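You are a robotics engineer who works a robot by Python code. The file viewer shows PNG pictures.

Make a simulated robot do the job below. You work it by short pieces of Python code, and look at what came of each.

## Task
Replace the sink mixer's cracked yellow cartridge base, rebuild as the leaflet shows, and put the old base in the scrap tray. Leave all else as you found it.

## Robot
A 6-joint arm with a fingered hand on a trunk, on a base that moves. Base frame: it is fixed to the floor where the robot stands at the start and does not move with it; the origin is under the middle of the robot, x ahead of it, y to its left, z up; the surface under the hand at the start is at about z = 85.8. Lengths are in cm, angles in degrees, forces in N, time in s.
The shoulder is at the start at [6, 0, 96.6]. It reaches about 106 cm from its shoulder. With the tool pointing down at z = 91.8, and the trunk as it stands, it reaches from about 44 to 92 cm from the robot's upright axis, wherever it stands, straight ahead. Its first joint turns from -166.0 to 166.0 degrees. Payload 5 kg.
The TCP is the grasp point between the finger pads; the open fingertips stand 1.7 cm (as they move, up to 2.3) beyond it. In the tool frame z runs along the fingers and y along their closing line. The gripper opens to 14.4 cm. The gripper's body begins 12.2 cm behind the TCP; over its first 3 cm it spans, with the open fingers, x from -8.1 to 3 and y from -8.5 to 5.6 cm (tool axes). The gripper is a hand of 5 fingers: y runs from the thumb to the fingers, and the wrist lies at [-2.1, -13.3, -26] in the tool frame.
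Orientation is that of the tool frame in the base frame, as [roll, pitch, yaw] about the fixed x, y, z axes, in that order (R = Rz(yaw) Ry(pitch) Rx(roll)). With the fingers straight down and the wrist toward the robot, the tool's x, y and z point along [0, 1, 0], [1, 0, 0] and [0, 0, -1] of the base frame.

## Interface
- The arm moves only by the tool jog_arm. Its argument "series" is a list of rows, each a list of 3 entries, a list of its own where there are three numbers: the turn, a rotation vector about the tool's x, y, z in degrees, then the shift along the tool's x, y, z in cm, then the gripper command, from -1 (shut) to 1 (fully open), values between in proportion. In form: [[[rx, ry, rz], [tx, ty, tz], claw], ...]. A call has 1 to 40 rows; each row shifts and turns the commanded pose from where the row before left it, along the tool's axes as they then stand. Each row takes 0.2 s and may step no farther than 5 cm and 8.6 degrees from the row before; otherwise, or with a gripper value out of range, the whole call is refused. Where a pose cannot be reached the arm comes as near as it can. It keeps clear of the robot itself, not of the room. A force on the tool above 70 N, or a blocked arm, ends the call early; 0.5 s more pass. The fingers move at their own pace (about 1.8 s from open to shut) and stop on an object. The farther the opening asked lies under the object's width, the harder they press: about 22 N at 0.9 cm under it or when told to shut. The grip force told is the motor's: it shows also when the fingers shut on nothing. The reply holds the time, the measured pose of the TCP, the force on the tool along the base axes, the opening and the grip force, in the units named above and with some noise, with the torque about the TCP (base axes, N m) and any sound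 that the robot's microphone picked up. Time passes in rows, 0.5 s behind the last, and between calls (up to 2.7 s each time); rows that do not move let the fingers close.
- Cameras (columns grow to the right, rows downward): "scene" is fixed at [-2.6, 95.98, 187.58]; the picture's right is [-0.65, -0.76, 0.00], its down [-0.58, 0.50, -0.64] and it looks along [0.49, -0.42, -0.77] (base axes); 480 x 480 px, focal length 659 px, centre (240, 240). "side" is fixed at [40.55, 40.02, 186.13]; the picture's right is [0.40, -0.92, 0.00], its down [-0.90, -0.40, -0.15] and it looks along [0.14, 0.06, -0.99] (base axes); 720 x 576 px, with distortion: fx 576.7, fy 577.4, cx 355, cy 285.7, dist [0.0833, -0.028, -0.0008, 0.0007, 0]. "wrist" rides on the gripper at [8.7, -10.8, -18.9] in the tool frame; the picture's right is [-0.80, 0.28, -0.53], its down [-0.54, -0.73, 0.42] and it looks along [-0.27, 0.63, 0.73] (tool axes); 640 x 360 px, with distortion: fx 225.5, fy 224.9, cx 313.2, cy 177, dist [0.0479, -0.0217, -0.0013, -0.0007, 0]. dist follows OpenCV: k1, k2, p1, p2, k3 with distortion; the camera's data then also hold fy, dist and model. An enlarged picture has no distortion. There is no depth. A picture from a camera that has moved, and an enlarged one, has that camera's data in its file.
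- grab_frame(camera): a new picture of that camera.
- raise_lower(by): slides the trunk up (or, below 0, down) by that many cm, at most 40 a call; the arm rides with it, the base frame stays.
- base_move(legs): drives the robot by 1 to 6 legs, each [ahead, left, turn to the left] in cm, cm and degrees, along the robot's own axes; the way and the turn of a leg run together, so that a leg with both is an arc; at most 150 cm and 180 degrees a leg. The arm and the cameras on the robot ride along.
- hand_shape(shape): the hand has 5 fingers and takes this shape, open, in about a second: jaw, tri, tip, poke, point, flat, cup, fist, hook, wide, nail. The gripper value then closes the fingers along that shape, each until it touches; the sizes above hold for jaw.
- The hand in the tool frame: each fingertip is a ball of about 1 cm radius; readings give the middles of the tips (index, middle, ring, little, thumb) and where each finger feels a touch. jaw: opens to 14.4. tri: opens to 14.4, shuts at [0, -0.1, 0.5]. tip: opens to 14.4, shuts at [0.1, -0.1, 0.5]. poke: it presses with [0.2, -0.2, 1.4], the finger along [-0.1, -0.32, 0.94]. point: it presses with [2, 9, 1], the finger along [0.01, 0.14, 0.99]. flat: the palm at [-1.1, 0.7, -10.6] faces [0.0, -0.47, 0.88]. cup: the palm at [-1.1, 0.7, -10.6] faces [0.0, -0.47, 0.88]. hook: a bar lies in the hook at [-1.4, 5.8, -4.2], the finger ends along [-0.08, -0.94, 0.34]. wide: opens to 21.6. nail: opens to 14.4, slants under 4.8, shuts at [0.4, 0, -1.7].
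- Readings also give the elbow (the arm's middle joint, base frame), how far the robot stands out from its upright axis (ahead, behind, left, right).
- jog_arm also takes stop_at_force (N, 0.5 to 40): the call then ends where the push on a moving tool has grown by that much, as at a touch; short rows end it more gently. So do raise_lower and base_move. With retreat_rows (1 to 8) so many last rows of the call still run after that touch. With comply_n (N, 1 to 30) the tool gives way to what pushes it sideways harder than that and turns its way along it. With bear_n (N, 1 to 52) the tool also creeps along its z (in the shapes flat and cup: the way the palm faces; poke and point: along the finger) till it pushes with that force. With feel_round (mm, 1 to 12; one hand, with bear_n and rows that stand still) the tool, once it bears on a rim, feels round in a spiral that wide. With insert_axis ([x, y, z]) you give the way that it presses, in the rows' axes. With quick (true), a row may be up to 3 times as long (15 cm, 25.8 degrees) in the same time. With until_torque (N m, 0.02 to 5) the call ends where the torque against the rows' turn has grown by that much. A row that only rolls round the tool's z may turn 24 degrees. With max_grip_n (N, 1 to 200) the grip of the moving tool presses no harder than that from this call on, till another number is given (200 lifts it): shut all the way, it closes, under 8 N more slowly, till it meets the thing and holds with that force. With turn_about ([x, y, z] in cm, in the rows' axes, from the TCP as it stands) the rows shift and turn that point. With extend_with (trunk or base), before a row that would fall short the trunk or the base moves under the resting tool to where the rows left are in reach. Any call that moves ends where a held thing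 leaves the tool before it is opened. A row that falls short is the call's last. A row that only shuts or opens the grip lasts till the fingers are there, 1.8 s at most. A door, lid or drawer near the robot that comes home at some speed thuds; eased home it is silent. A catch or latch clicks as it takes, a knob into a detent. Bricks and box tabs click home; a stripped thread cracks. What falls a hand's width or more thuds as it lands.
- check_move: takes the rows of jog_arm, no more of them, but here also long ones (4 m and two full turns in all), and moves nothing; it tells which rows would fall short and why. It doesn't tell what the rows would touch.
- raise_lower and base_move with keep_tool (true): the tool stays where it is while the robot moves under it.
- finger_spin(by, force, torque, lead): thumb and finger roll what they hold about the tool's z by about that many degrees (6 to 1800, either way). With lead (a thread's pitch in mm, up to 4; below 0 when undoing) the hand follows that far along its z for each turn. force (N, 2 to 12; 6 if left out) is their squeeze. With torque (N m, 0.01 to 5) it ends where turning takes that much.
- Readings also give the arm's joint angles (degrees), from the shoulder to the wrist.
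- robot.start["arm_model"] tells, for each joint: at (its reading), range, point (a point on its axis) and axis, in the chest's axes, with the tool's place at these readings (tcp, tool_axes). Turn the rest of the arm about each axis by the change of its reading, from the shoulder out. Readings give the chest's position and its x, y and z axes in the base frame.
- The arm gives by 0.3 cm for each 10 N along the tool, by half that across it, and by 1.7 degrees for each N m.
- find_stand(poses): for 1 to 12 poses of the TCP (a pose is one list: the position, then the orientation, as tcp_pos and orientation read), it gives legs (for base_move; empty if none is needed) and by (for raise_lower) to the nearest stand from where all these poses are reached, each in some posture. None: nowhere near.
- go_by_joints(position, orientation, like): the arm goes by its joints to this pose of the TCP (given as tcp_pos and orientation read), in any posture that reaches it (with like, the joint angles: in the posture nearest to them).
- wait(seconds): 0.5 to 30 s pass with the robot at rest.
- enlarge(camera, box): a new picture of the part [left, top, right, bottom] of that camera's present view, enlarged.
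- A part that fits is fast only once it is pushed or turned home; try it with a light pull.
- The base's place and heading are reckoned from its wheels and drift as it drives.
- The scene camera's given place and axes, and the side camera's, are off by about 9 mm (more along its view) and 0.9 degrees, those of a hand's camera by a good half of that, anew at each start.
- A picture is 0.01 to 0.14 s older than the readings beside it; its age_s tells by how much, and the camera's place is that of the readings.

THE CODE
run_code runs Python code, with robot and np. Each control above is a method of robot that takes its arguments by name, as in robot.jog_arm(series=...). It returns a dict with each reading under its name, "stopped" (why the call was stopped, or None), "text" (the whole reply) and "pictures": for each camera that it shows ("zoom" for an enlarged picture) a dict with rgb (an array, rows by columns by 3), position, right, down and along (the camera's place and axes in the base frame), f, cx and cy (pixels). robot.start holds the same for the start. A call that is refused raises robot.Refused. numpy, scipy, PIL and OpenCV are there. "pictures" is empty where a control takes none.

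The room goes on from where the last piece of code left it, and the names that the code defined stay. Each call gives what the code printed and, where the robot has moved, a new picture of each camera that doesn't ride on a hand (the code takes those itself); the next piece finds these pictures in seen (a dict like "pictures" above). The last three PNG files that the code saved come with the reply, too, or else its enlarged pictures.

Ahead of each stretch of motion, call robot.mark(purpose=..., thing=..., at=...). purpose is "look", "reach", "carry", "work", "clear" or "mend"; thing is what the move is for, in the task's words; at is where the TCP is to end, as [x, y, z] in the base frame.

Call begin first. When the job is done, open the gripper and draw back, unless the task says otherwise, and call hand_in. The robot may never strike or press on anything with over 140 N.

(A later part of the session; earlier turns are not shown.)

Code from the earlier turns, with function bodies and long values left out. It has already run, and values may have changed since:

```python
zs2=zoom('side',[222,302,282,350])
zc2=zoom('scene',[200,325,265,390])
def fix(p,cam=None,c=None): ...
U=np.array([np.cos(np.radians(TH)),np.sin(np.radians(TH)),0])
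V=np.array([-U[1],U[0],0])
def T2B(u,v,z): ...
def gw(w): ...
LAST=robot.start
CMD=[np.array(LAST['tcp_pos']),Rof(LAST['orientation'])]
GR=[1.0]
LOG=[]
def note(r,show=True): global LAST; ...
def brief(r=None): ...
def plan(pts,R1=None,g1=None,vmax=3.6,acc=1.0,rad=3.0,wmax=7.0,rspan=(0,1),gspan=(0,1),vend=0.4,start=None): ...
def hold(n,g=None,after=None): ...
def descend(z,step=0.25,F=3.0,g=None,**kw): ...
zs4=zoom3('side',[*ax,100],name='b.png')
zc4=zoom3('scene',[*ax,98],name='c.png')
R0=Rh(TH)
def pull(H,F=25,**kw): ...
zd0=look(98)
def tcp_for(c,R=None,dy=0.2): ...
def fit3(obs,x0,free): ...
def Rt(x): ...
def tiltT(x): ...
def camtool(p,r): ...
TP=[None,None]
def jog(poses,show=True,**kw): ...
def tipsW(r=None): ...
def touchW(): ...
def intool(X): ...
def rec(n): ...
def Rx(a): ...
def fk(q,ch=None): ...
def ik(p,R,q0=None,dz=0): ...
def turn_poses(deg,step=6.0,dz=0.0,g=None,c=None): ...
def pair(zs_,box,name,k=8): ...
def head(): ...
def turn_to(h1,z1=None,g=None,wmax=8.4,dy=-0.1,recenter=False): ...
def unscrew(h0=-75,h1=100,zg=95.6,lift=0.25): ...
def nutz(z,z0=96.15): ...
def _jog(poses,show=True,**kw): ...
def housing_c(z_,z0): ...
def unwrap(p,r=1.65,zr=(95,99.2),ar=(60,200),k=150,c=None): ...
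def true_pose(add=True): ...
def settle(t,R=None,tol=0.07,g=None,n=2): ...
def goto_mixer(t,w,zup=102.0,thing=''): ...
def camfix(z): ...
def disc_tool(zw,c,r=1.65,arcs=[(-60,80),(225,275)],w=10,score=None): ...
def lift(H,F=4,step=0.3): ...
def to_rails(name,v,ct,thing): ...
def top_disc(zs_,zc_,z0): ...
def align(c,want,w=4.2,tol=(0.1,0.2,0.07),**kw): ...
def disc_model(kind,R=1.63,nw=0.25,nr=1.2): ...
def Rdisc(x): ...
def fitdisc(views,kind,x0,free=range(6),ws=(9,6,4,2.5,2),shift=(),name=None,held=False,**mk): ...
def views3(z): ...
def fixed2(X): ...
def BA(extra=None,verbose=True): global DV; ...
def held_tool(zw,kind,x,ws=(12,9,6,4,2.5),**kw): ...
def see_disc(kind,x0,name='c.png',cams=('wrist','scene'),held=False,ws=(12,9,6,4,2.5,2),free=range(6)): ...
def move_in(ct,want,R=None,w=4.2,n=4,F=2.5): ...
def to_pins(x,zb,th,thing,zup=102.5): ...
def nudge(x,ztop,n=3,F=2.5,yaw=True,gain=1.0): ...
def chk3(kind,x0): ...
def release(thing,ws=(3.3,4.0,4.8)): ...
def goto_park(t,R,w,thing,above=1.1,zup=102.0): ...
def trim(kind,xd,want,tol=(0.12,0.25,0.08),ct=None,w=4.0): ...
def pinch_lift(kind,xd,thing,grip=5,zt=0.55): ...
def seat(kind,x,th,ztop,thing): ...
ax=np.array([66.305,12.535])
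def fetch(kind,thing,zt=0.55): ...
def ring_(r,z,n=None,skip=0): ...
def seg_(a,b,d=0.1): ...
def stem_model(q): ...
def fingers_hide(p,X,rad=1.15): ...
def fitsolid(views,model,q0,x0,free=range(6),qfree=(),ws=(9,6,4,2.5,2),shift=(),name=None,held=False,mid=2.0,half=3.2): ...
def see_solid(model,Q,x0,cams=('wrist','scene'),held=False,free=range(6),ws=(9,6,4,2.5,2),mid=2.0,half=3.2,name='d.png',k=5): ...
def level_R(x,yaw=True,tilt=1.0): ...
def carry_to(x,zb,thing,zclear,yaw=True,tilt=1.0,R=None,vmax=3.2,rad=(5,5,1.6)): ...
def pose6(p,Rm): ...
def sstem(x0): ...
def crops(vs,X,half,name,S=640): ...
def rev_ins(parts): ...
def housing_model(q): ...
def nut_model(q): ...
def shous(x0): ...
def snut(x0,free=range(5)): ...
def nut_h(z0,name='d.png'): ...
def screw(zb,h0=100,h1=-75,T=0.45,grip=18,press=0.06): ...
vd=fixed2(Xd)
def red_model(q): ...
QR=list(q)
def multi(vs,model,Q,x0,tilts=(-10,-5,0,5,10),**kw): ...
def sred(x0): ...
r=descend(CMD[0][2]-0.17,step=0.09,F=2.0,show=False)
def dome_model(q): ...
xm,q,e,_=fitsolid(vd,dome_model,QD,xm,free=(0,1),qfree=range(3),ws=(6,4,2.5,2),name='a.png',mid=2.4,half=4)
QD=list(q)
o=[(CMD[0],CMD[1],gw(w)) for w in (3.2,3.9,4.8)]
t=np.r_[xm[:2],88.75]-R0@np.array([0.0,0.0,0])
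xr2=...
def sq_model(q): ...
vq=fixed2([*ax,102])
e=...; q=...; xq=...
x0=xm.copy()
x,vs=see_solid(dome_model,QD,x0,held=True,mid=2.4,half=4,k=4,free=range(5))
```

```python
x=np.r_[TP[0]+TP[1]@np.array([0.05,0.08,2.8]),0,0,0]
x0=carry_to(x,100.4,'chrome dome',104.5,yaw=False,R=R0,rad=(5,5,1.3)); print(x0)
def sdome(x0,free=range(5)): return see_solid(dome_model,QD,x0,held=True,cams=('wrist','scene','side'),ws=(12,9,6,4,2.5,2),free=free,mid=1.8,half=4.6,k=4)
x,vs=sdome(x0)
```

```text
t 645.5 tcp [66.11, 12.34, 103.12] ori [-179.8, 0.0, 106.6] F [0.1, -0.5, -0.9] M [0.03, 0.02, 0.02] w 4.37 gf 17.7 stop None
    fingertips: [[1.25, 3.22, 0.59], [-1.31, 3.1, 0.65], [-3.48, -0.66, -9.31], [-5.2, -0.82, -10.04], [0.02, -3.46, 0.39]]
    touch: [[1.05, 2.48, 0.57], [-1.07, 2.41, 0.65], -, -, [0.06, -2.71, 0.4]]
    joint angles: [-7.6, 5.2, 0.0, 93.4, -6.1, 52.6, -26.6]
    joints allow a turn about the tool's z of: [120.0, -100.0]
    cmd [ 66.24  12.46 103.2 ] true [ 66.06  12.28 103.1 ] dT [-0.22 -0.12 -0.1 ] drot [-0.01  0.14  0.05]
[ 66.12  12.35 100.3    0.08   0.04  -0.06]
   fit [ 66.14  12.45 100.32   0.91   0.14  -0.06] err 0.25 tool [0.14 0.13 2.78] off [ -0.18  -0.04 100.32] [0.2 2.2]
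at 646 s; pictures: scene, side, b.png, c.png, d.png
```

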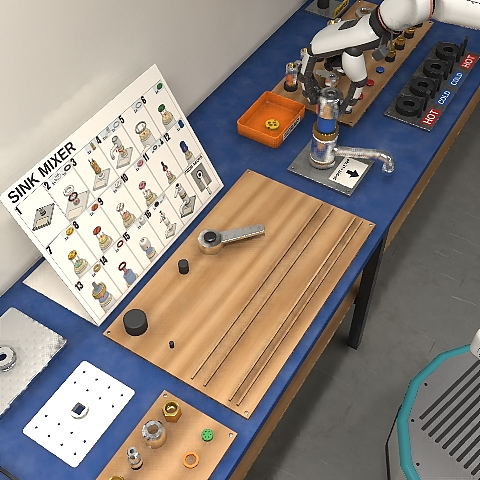

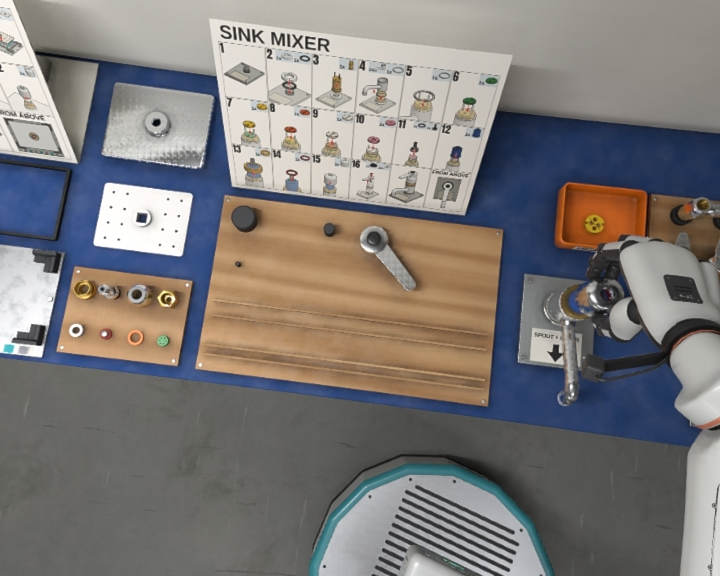

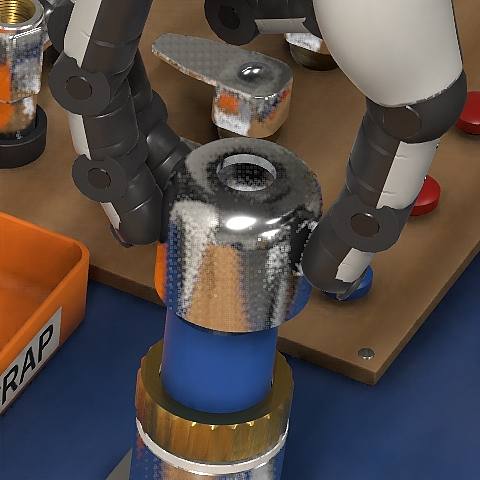

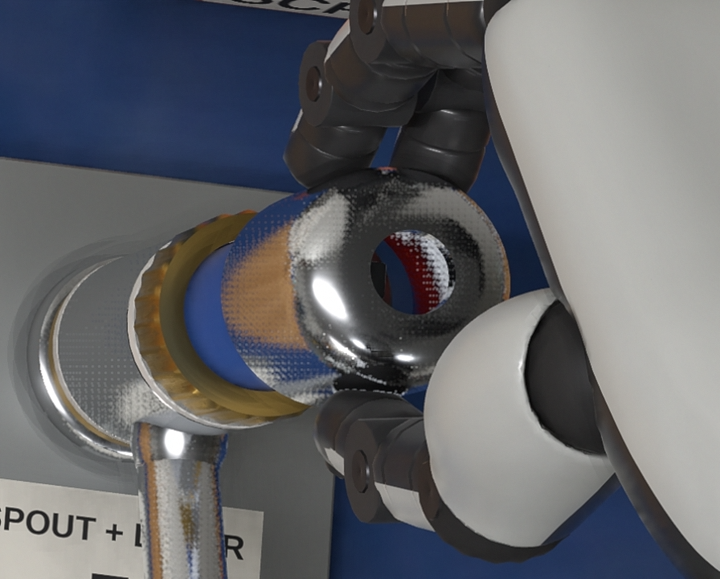

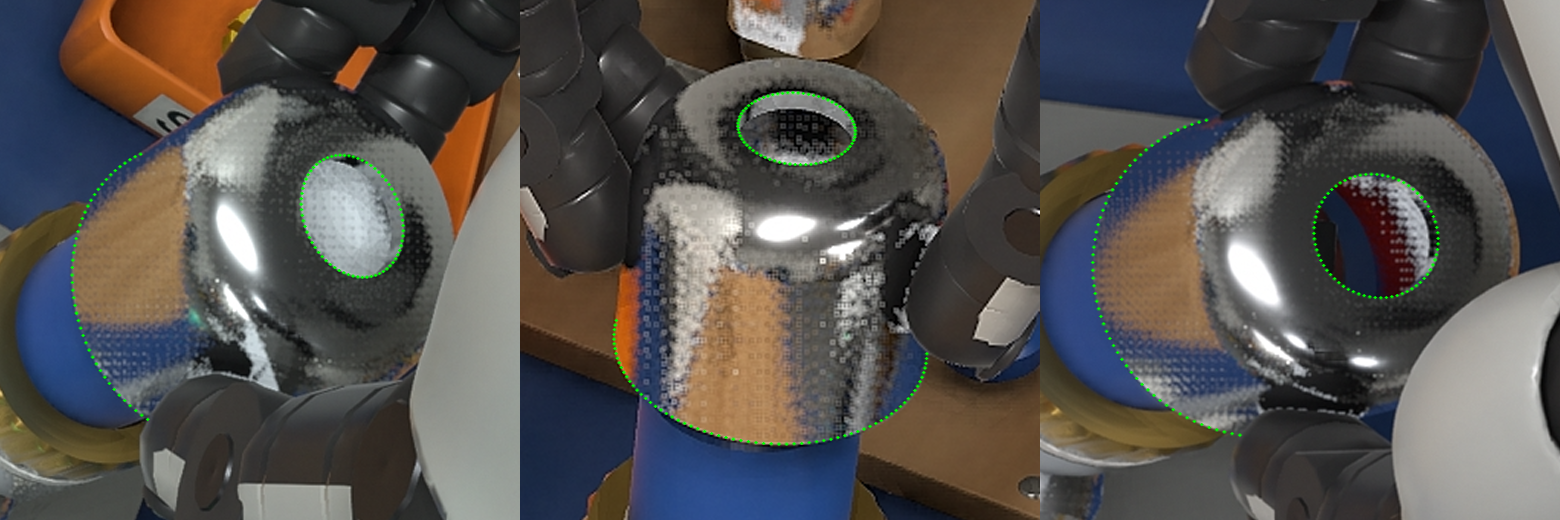

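```python
robot.mark(purpose='work',thing='chrome dome',at=[*ax,98.85])
R=level_R(x,yaw=False,tilt=0.7); ct=intool(x[:3]); p0=CMD[0].copy()
d=np.r_[0.9*(ax-x[:2]),96.6-x[2]]+(CMD[1]-R)@ct
r=jog([(p0+d*[min(1,a*7),min(1,a*7),a],R,-1) for a in np.r_[0.06,np.linspace(0.14,1,10)]],stop_at_force=3,show=False); brief()
x,vs=sdome(np.r_[TP[0]+TP[1]@ct,0,0,0])
```

```text
command moved by [-0.   -0.01  2.82] 0.02
t 647.0 tcp [66.4, 12.51, 102.32] ori [179.8, 0.4, 106.6] F [-0.7, -0.5, -0.9] M [0.0, 0.02, 0.01] w 4.37 gf 17.3 stop stopped in row 5: the force on the tool changed by as much as was asked; the commanded pose now lies on the row's line, as far along as the tool got
    fingertips: [[1.25, 3.22, 0.59], [-1.31, 3.1, 0.65], [-3.48, -0.66, -9.31], [-5.2, -0.82, -10.04], [0.02, -3.46, 0.39]]
    touch: [[1.1, 2.49, 0.57], [-1.11, 2.46, 0.63], -, -, [0.14, -2.72, 0.39]]
    joint angles: [-8.0, 5.7, 0.0, 94.0, -6.2, 50.9, -25.7]
    joints allow a turn about the tool's z of: [120.0, -100.0]
    stopped in row 5: the force on the tool changed by as much as was asked; the commanded pose now lies on the row's line, as far along as the tool got
   fit [66.49 12.6  99.49  0.7  -0.04  0.  ] err 0.25 tool [0.09 0.14 2.78] off [ 0.19  0.01 99.49] [-1.78  2.14]
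at 647 s; pictures: scene, side, b.png, c.png, d.png
```

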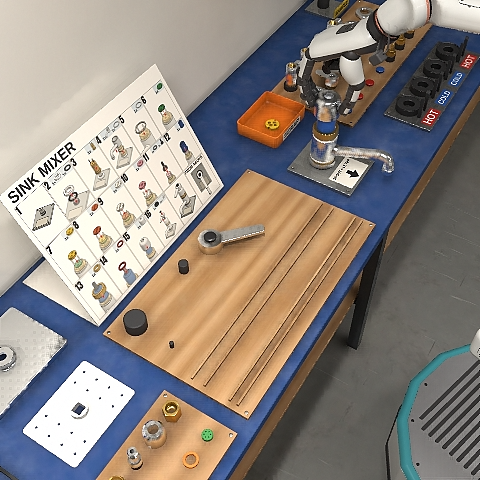

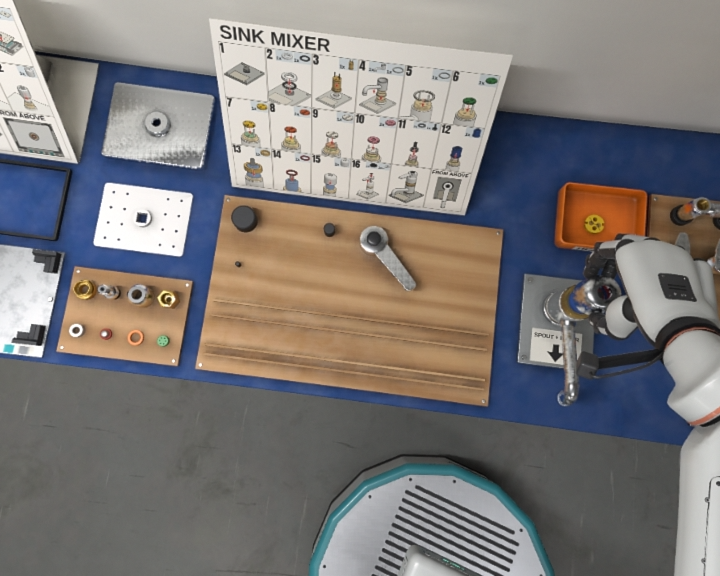

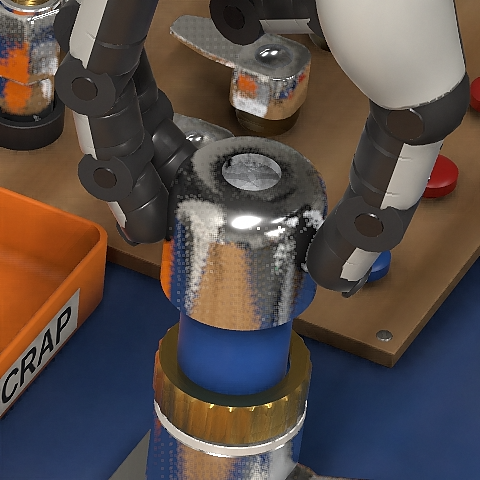

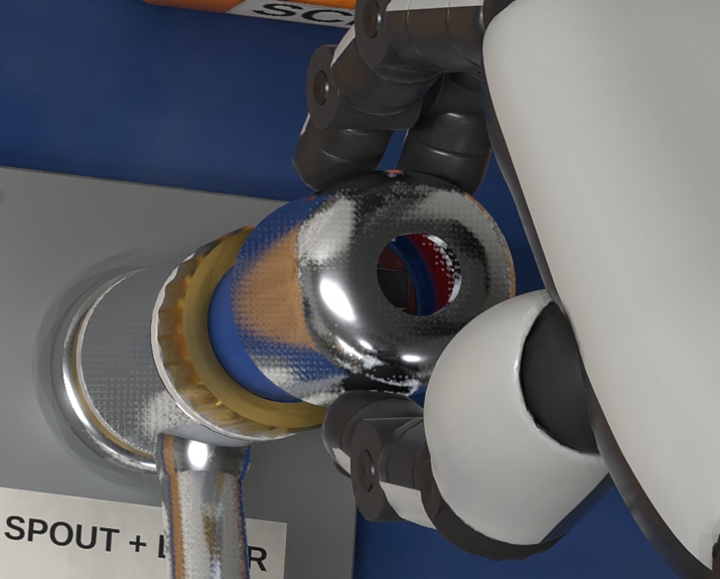

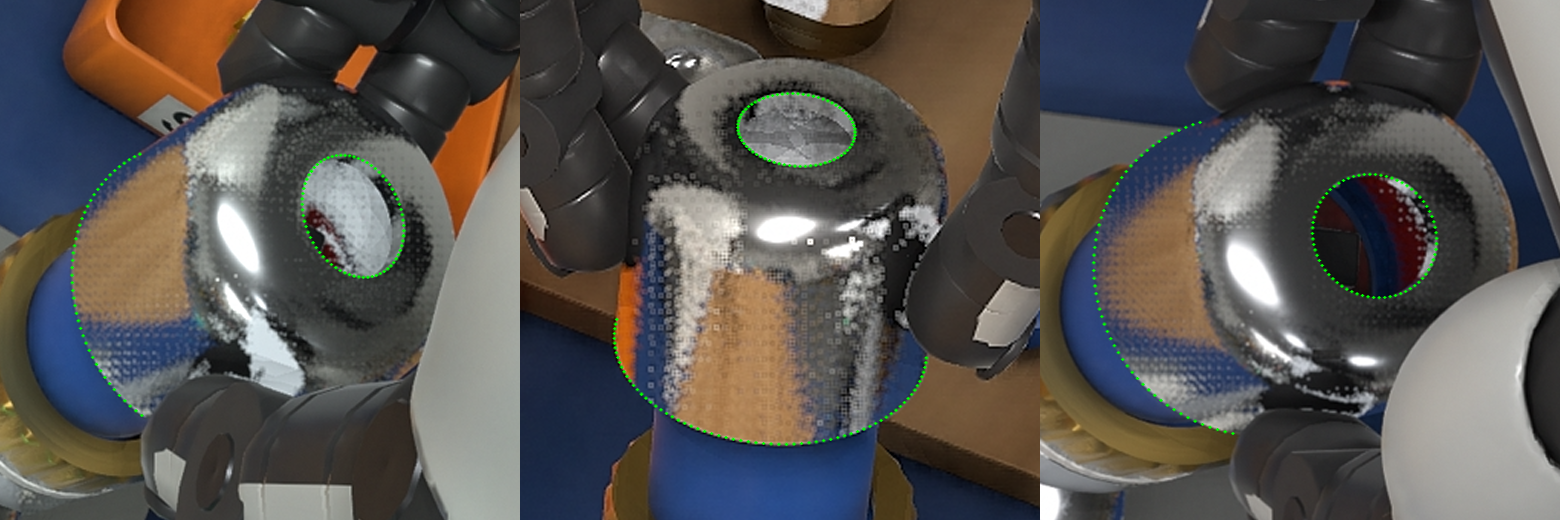

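```python
hc2=np.array([66.30,12.56])
xx=x.copy(); xx[:2]-=hc2-ax
p0=CMD[0].copy(); d=np.r_[0.8*(ax-xx[:2]),0]
r=jog([(p0+d+[0,0,-dz],CMD[1],-1) for dz in (0,0.12,0.3,0.55,0.85)],stop_at_force=3.5,show=False); brief()
x,vs=sdome(np.r_[TP[0]+TP[1]@ct,0,0,0])
```

```text
t 648.4 tcp [66.17, 12.52, 101.46] ori [179.8, 0.4, 106.6] F [0.7, 0.4, 0.5] M [-0.03, 0.01, 0.01] w 4.37 gf 18.3 stop None
    fingertips: [[1.25, 3.22, 0.59], [-1.31, 3.1, 0.65], [-3.48, -0.66, -9.31], [-5.2, -0.82, -10.04], [0.1, -3.53, 0.36]]
    touch: [[1.18, 2.44, 0.56], [-1.14, 2.38, 0.56], -, -, [0.19, -2.67, 0.43]]
    joint angles: [-8.0, 5.4, 0.0, 95.4, -5.6, 49.4, -25.5]
    joints allow a turn about the tool's z of: [120.0, -100.0]
   fit [66.28 12.61 98.66  0.5  -0.15  0.  ] err 0.24 tool [0.11 0.05 2.82] off [-0.    0.08 98.66] [-0.52 -1.88]
at 648 s; pictures: scene, side, b.png, c.png, d.png
```

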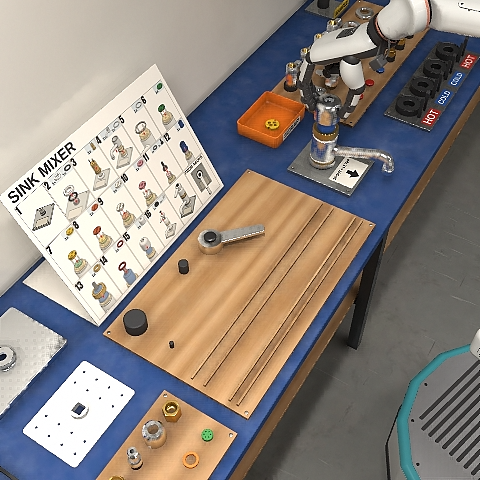

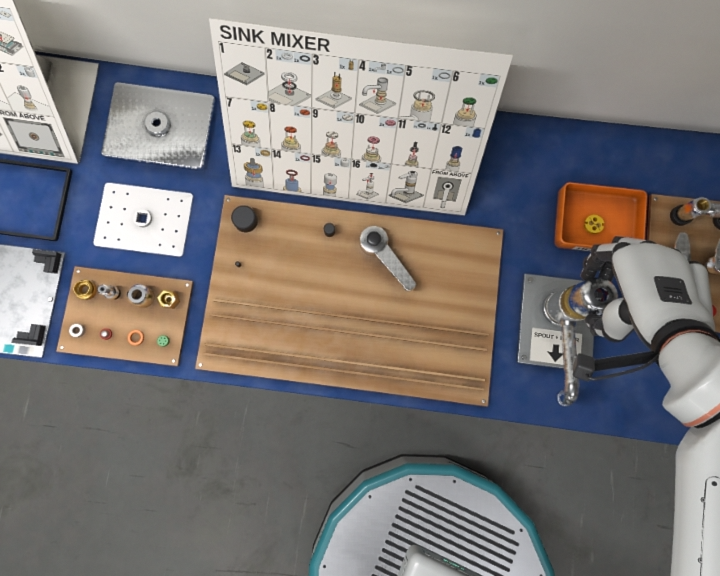

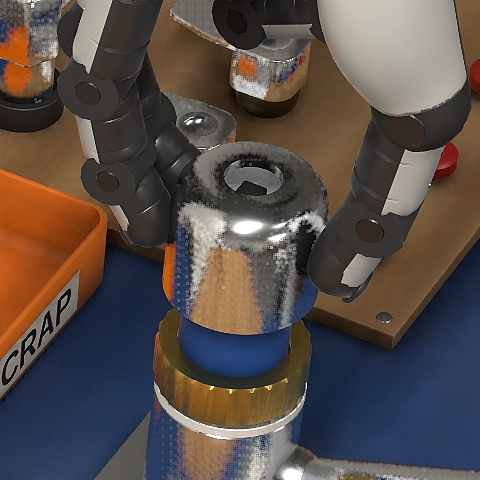

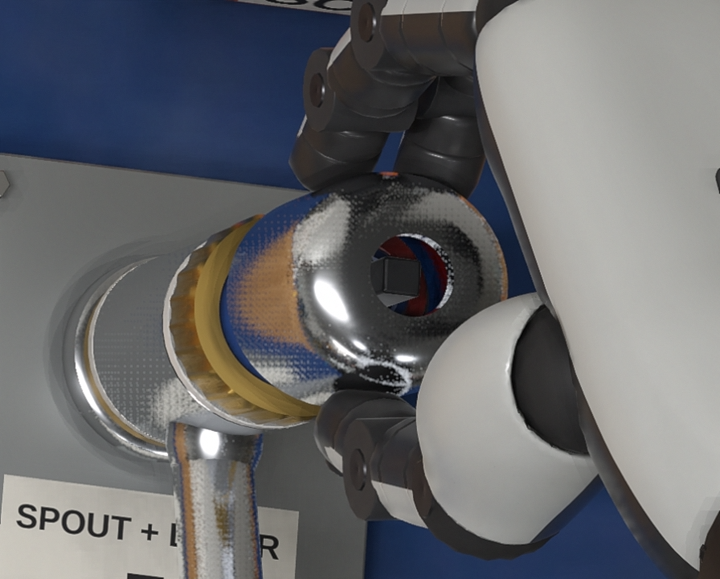

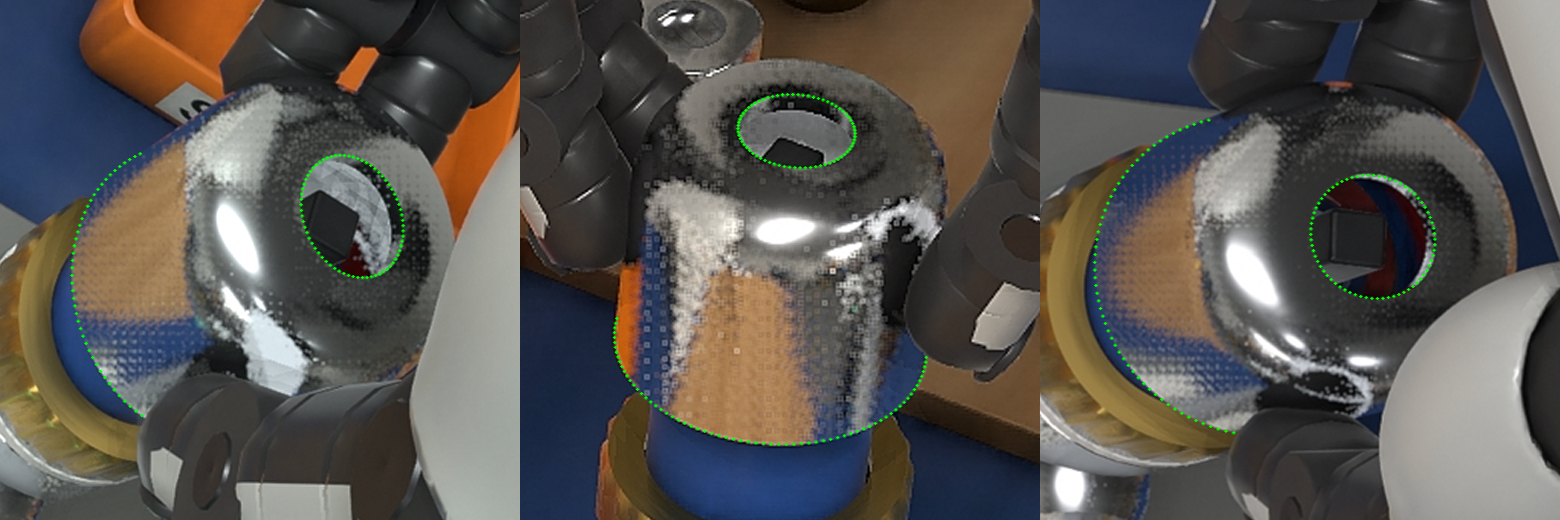

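```python
p0=CMD[0].copy(); d=np.r_[0.6*(hc2-x[:2]),0]; H=x[2]-95.9
r=jog([(p0+d+[0,0,-dz],CMD[1],-1) for dz in np.r_[np.arange(0.3,H-0.6,0.35),np.linspace(H-0.5,H,4)]],stop_at_force=6,show=False); brief()
x,vs=sdome(np.r_[TP[0]+TP[1]@ct,0,0,0])
for l in LOG:
    s=[s for s in l['text'].split('\n') if any(w in s.lower() for w in('heard','sound','pop','click'))]
    if s: print(l['clock'],l['tcp_pos'],l['ft_force'],s)
```

```text
t 650.7 tcp [66.29, 12.55, 99.07] ori [179.7, 0.4, 106.6] F [-0.3, 0.0, 2.9] M [-0.02, 0.09, -0.07] w 4.37 gf 17.8 stop None
    fingertips: [[1.25, 3.22, 0.59], [-1.31, 3.1, 0.65], [-3.48, -0.66, -9.31], [-5.2, -0.82, -10.04], [0.0, -3.52, 0.43]]
    touch: [[1.1, 2.49, 0.57], [-1.14, 2.37, 0.58], -, -, [0.06, -2.71, 0.43]]
    joint angles: [-8.1, 6.1, 0.0, 98.2, -4.1, 45.4, -24.9]
    joints allow a turn about the tool's z of: [130.0, -100.0]
    heard: snap
   fit [66.33 12.67 96.22  0.29  0.06  0.  ] err 0.25 tool [0.07 0.01 2.8 ] off [ 0.07  0.12 96.22] [-0.2  -3.09]
10.6 [66.1, 12.18, 106.54] [0.5, 0.1, -1.6] ['heard: pop']
29.5 [66.33, 12.37, 106.73] [0.1, 0.3, -1.2] ['heard: pop']
650.7 [66.29, 12.55, 99.07] [-0.3, 0.0, 2.9] ['heard: snap']
at 651 s; pictures: scene, side, b.png, c.png, d.png
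```

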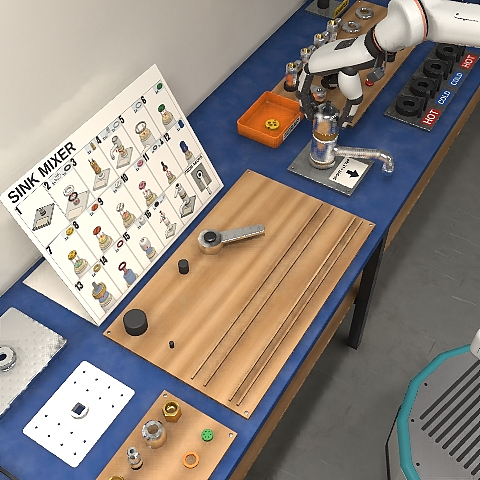

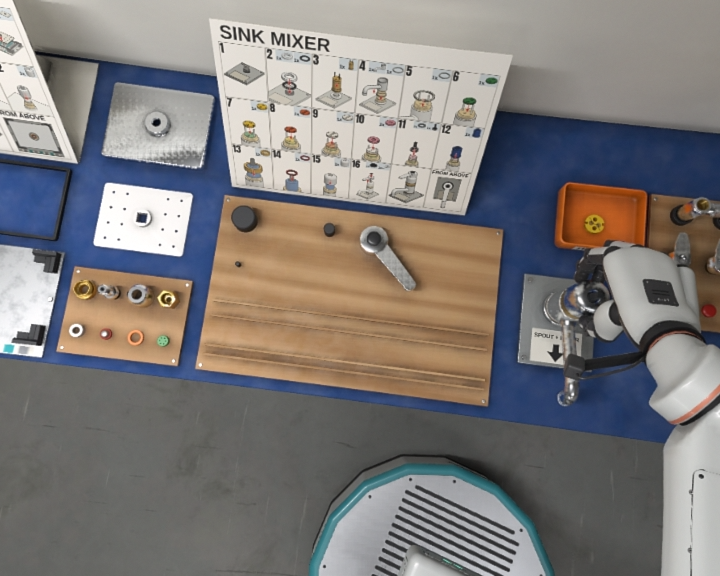

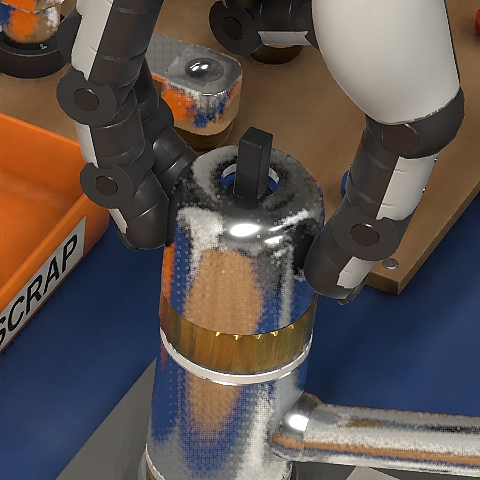

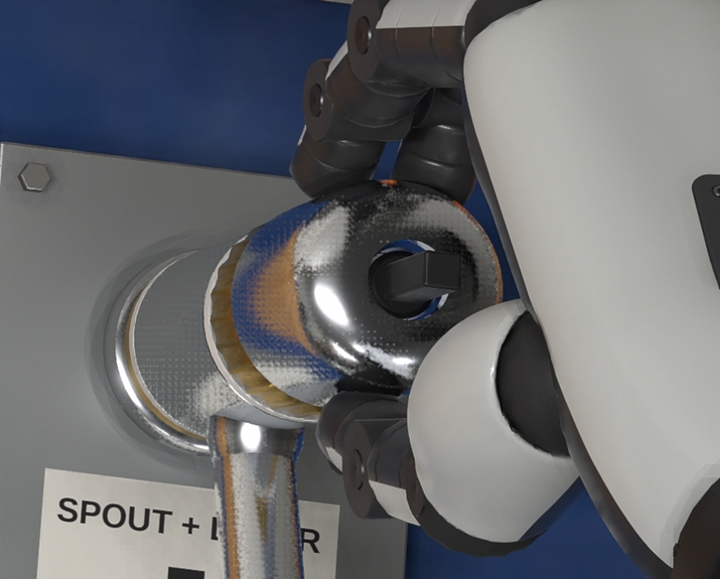

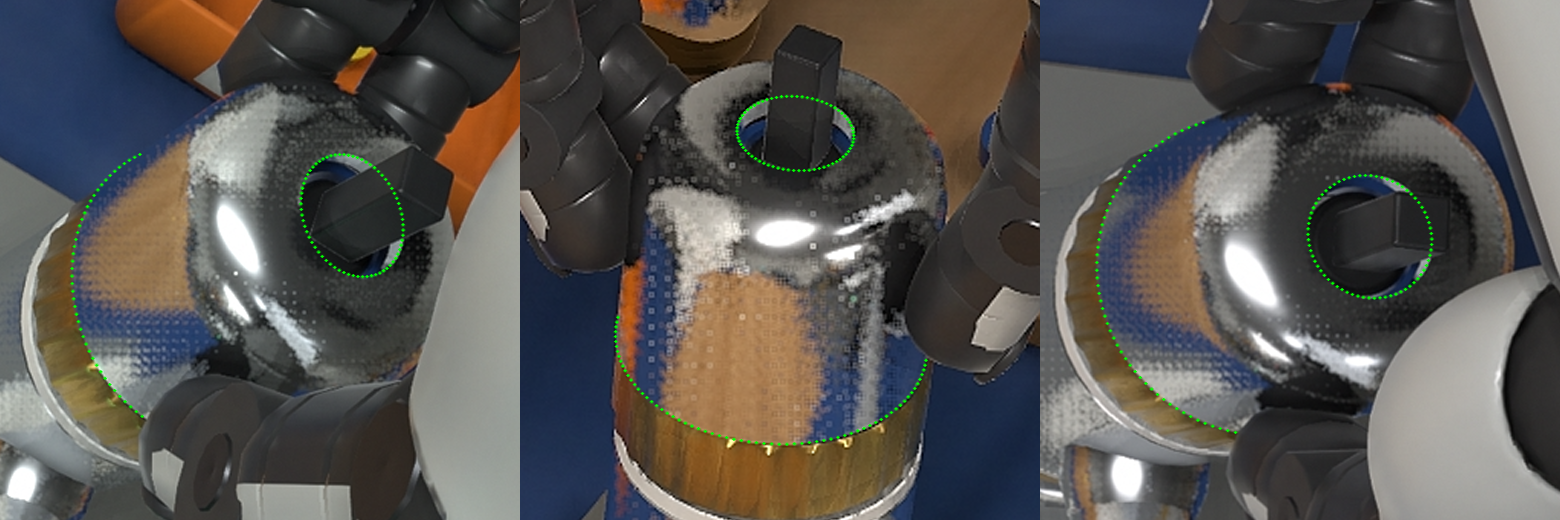

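```python
p0=CMD[0].copy(); d=np.r_[0.5*(hc2-x[:2]),0]
r=jog([(p0+d+[0,0,-dz],CMD[1],-1) for dz in (0.1,0.2,0.3,0.4,0.5,0.6)],stop_at_force=10,show=True)
x,vs=sdome(x)
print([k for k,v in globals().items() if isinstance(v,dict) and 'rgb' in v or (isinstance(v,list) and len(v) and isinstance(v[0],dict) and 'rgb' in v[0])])
```

```text
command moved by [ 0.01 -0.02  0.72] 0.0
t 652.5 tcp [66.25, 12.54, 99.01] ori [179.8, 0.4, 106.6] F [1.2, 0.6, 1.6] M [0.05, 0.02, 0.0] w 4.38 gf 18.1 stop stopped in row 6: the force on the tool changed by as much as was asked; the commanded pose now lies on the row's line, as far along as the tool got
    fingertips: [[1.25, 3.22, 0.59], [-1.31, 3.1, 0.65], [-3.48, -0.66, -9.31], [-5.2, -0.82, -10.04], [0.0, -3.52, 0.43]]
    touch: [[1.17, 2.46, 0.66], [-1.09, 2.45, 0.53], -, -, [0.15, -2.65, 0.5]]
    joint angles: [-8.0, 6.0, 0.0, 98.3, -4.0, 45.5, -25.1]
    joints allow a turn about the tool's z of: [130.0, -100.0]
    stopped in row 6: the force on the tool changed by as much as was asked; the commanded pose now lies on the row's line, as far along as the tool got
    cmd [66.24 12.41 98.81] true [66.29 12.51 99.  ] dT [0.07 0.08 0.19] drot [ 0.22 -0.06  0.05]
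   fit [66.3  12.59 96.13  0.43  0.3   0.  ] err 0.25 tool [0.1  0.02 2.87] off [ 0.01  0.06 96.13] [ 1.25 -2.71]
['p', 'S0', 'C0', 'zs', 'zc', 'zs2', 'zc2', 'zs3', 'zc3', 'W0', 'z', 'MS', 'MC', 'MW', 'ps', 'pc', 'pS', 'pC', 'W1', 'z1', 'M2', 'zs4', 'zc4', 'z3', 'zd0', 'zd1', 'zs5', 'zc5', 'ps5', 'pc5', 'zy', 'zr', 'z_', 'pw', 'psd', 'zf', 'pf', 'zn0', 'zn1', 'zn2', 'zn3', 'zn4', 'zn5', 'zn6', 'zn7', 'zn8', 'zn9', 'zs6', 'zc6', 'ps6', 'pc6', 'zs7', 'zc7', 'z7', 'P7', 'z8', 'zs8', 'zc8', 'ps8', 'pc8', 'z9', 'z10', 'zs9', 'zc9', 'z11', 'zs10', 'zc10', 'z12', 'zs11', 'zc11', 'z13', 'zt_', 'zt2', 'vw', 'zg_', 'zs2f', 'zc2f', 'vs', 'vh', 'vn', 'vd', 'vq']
at 653 s; pictures: scene, side, b.png, c.png, d.png
```

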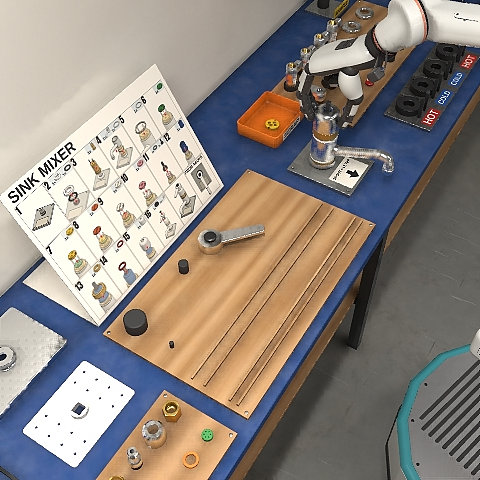

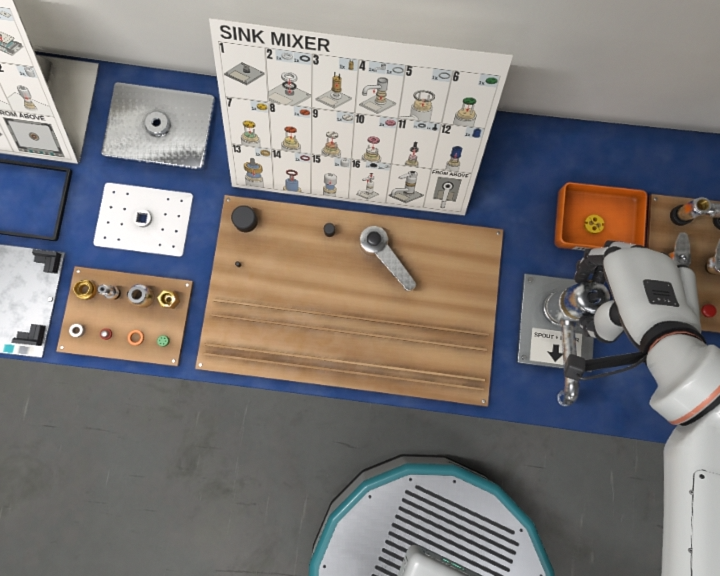

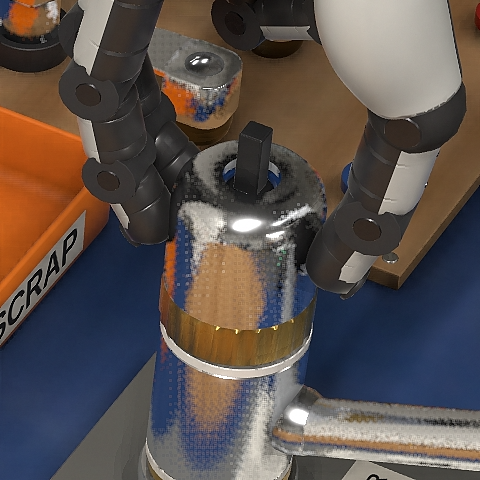

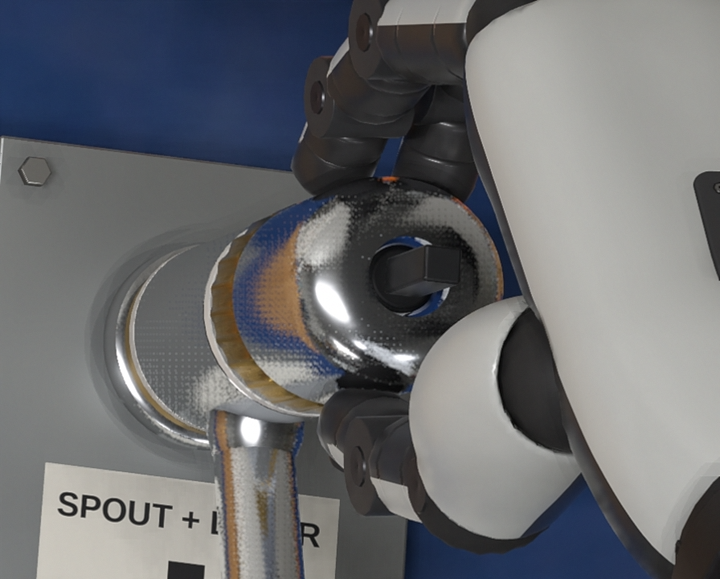

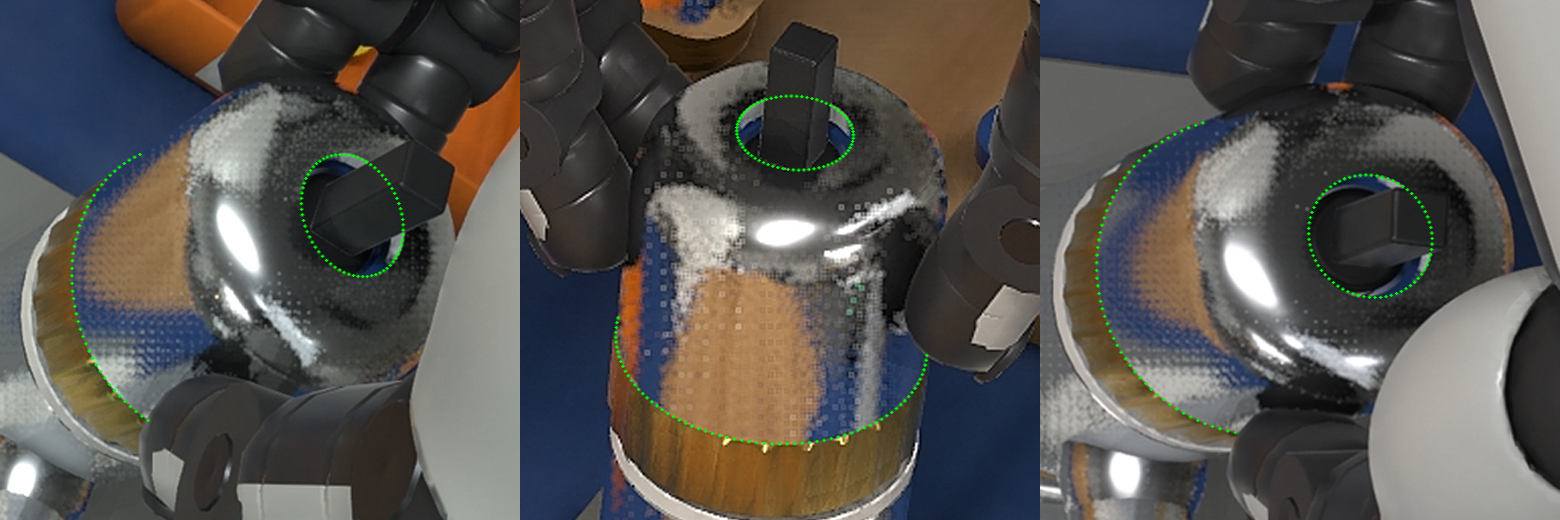

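```python
p0=CMD[0].copy()
r=jog([(p0+[0,0,dz],CMD[1],-1) for dz in (0.1,0.2,0.3,0.4,0.5,0.6,0.7)],stop_at_force=5,show=True)
x,vs=sdome(x)
for nm in ['zs2','zc2','zs3','zc3','zd0','zd1','z1','z3','zs4','zc4']:
    v=globals()[nm]; v=v if isinstance(v,list) else [v]; print(nm,[(a.get('cam'),np.round(a['position'],0).tolist()) for a in v])
```

```text
command moved by [-0.    0.   -0.47] 0.0
t 654.3 tcp [66.3, 12.5, 99.06] ori [179.8, 0.4, 106.7] F [0.2, 0.3, -1.9] M [0.01, 0.01, 0.0] w 4.36 gf 17.7 stop stopped in row 6: the force on the tool changed by as much as was asked; the commanded pose now lies on the row's line, as far along as the tool got
    fingertips: [[1.25, 3.22, 0.59], [-1.31, 3.1, 0.65], [-3.48, -0.66, -9.31], [-5.2, -0.82, -10.04], [0.0, -3.52, 0.43]]
    touch: [[1.07, 2.51, 0.55], [-1.11, 2.37, 0.52], -, -, [0.16, -2.74, 0.4]]
    joint angles: [-7.9, 6.0, 0.0, 98.2, -4.0, 45.5, -25.2]
    joints allow a turn about the tool's z of: [130.0, -100.0]
    stopped in row 6: the force on the tool changed by as much as was asked; the commanded pose now lies on the row's line, as far along as the tool got
    cmd [66.24 12.41 99.04] true [66.33 12.47 99.05] dT [0.11 0.02 0.01] drot [ 0.2  -0.07  0.12]
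   fit [66.33 12.56 96.17  0.37  0.11  0.  ] err 0.24 tool [0.11 0.02 2.88] off [ 0.03  0.01 96.17] [ 1.32 -2.86]
zs2 [('side', [41.0, 40.0, 186.0])]
zc2 [('scene', [-3.0, 96.0, 188.0])]
zs3 [(None, [41.0, 40.0, 186.0])]
zc3 [(None, [-3.0, 96.0, 188.0])]
zd0 [('wrist', [54.0, 18.0, 118.0]), ('scene', [-3.0, 96.0, 188.0])]
zd1 [('wrist', [54.0, 18.0, 126.0]), ('scene', [-3.0, 96.0, 188.0])]
z1 [('wrist', [65.0, 26.0, 129.0])]
z3 [('wrist', [54.0, 17.0, 124.0])]
zs4 [('side', [41.0, 40.0, 186.0])]
zc4 [('scene', [-3.0, 96.0, 188.0])]
at 654 s; pictures: scene, side, b.png, c.png, d.png
```

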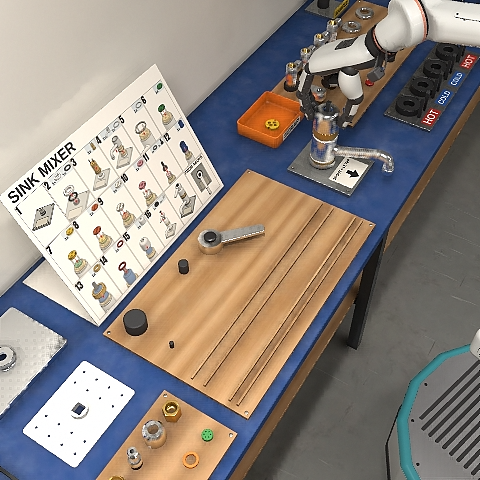

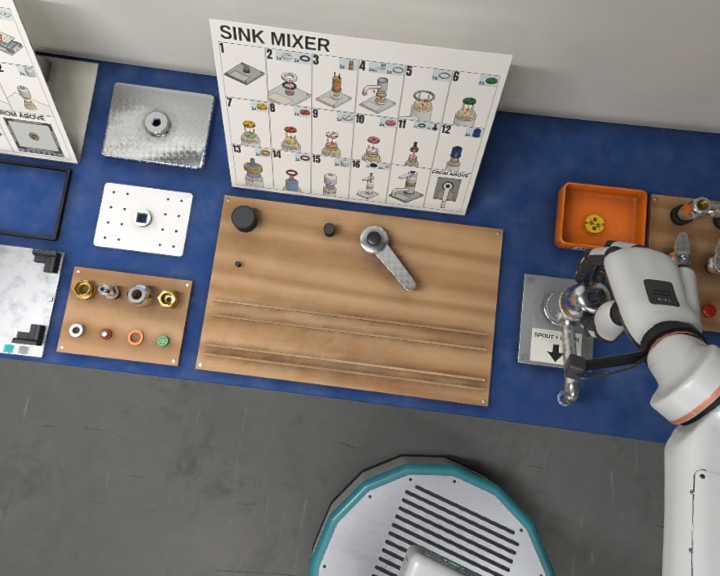

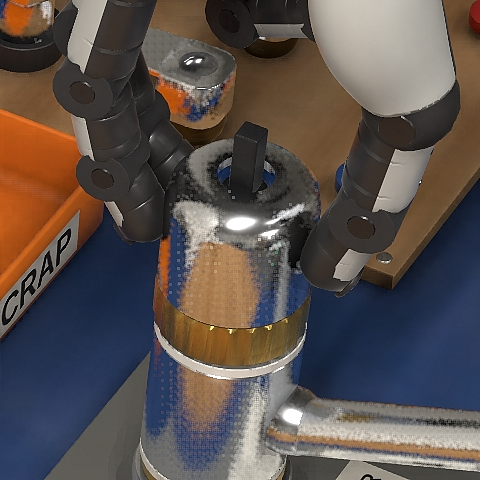

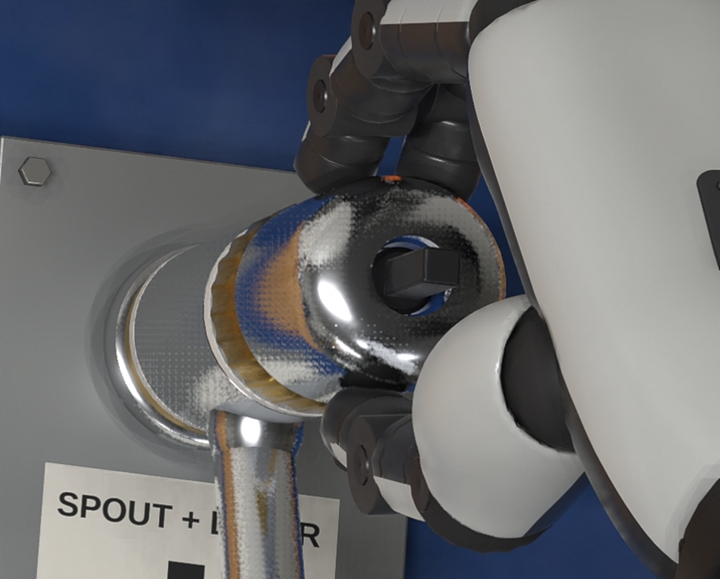

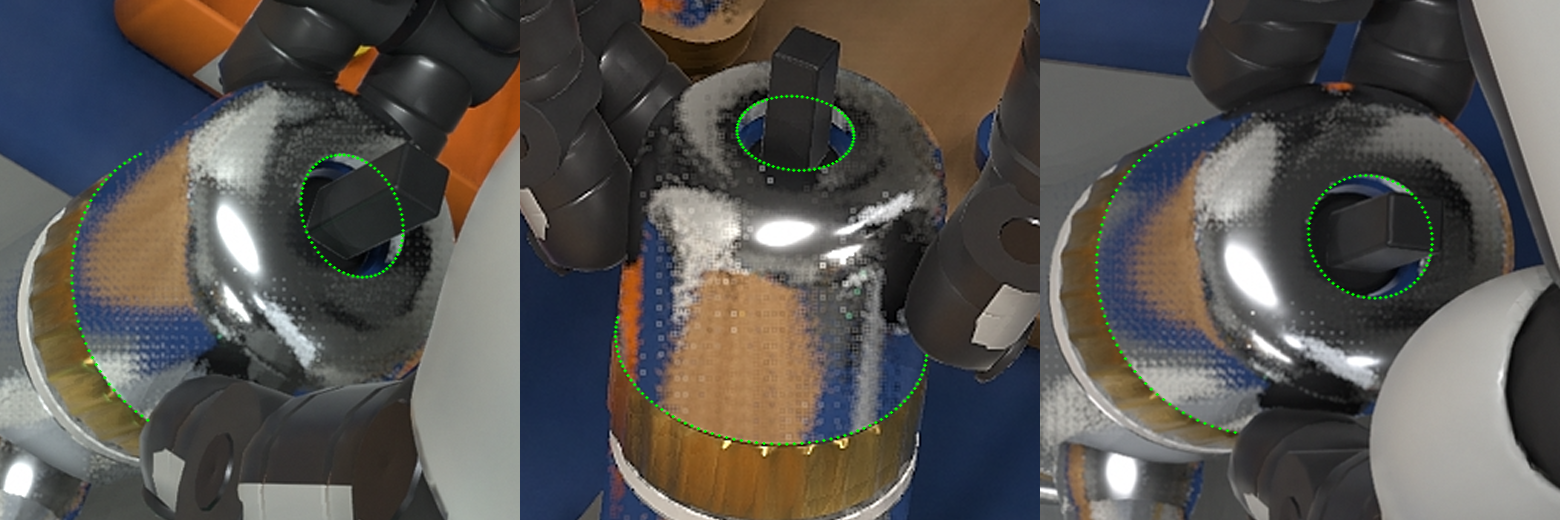

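```python
for nm,v in (('zd0',[zd0[1]]),('4',[zc4,zs4])):
    try:
        r_=fitsolid([fix(a,a.get('cam')) for a in v],dome_model,QD,[*ax,96.1,0,0,0],free=(2,),ws=(6,4,2.5,2),name='a.png' if nm=='zd0' else None,mid=1.8,half=4.6); print(nm,r_[0],r_[2])
    except Exception as ex: print(nm,ex)
r_=fitsolid([vs[1]],dome_model,QD,[*ax,96.1,0,0,0],free=(2,),ws=(6,4,2.5,2)); print('now',r_[0],r_[2])
Xl=T2B(72,23,87.5); vl=fixed2(Xl); crops(vl,Xl,8.0,'b.png',S=760)
Xl=np.array([*ax,102])-3*U; crops([fix(zc2),fix(zs2)],Xl,9.0,'c.png',S=700)
```

```text
zd0 [66.31 12.54 96.16  0.    0.    0.  ] 0.99
4 [66.31 12.54 96.16  0.    0.    0.  ] 0.27
now [66.31 12.54 96.18  0.    0.    0.  ] 0.5
at 654 s; pictures: a.png, b.png, c.png
```

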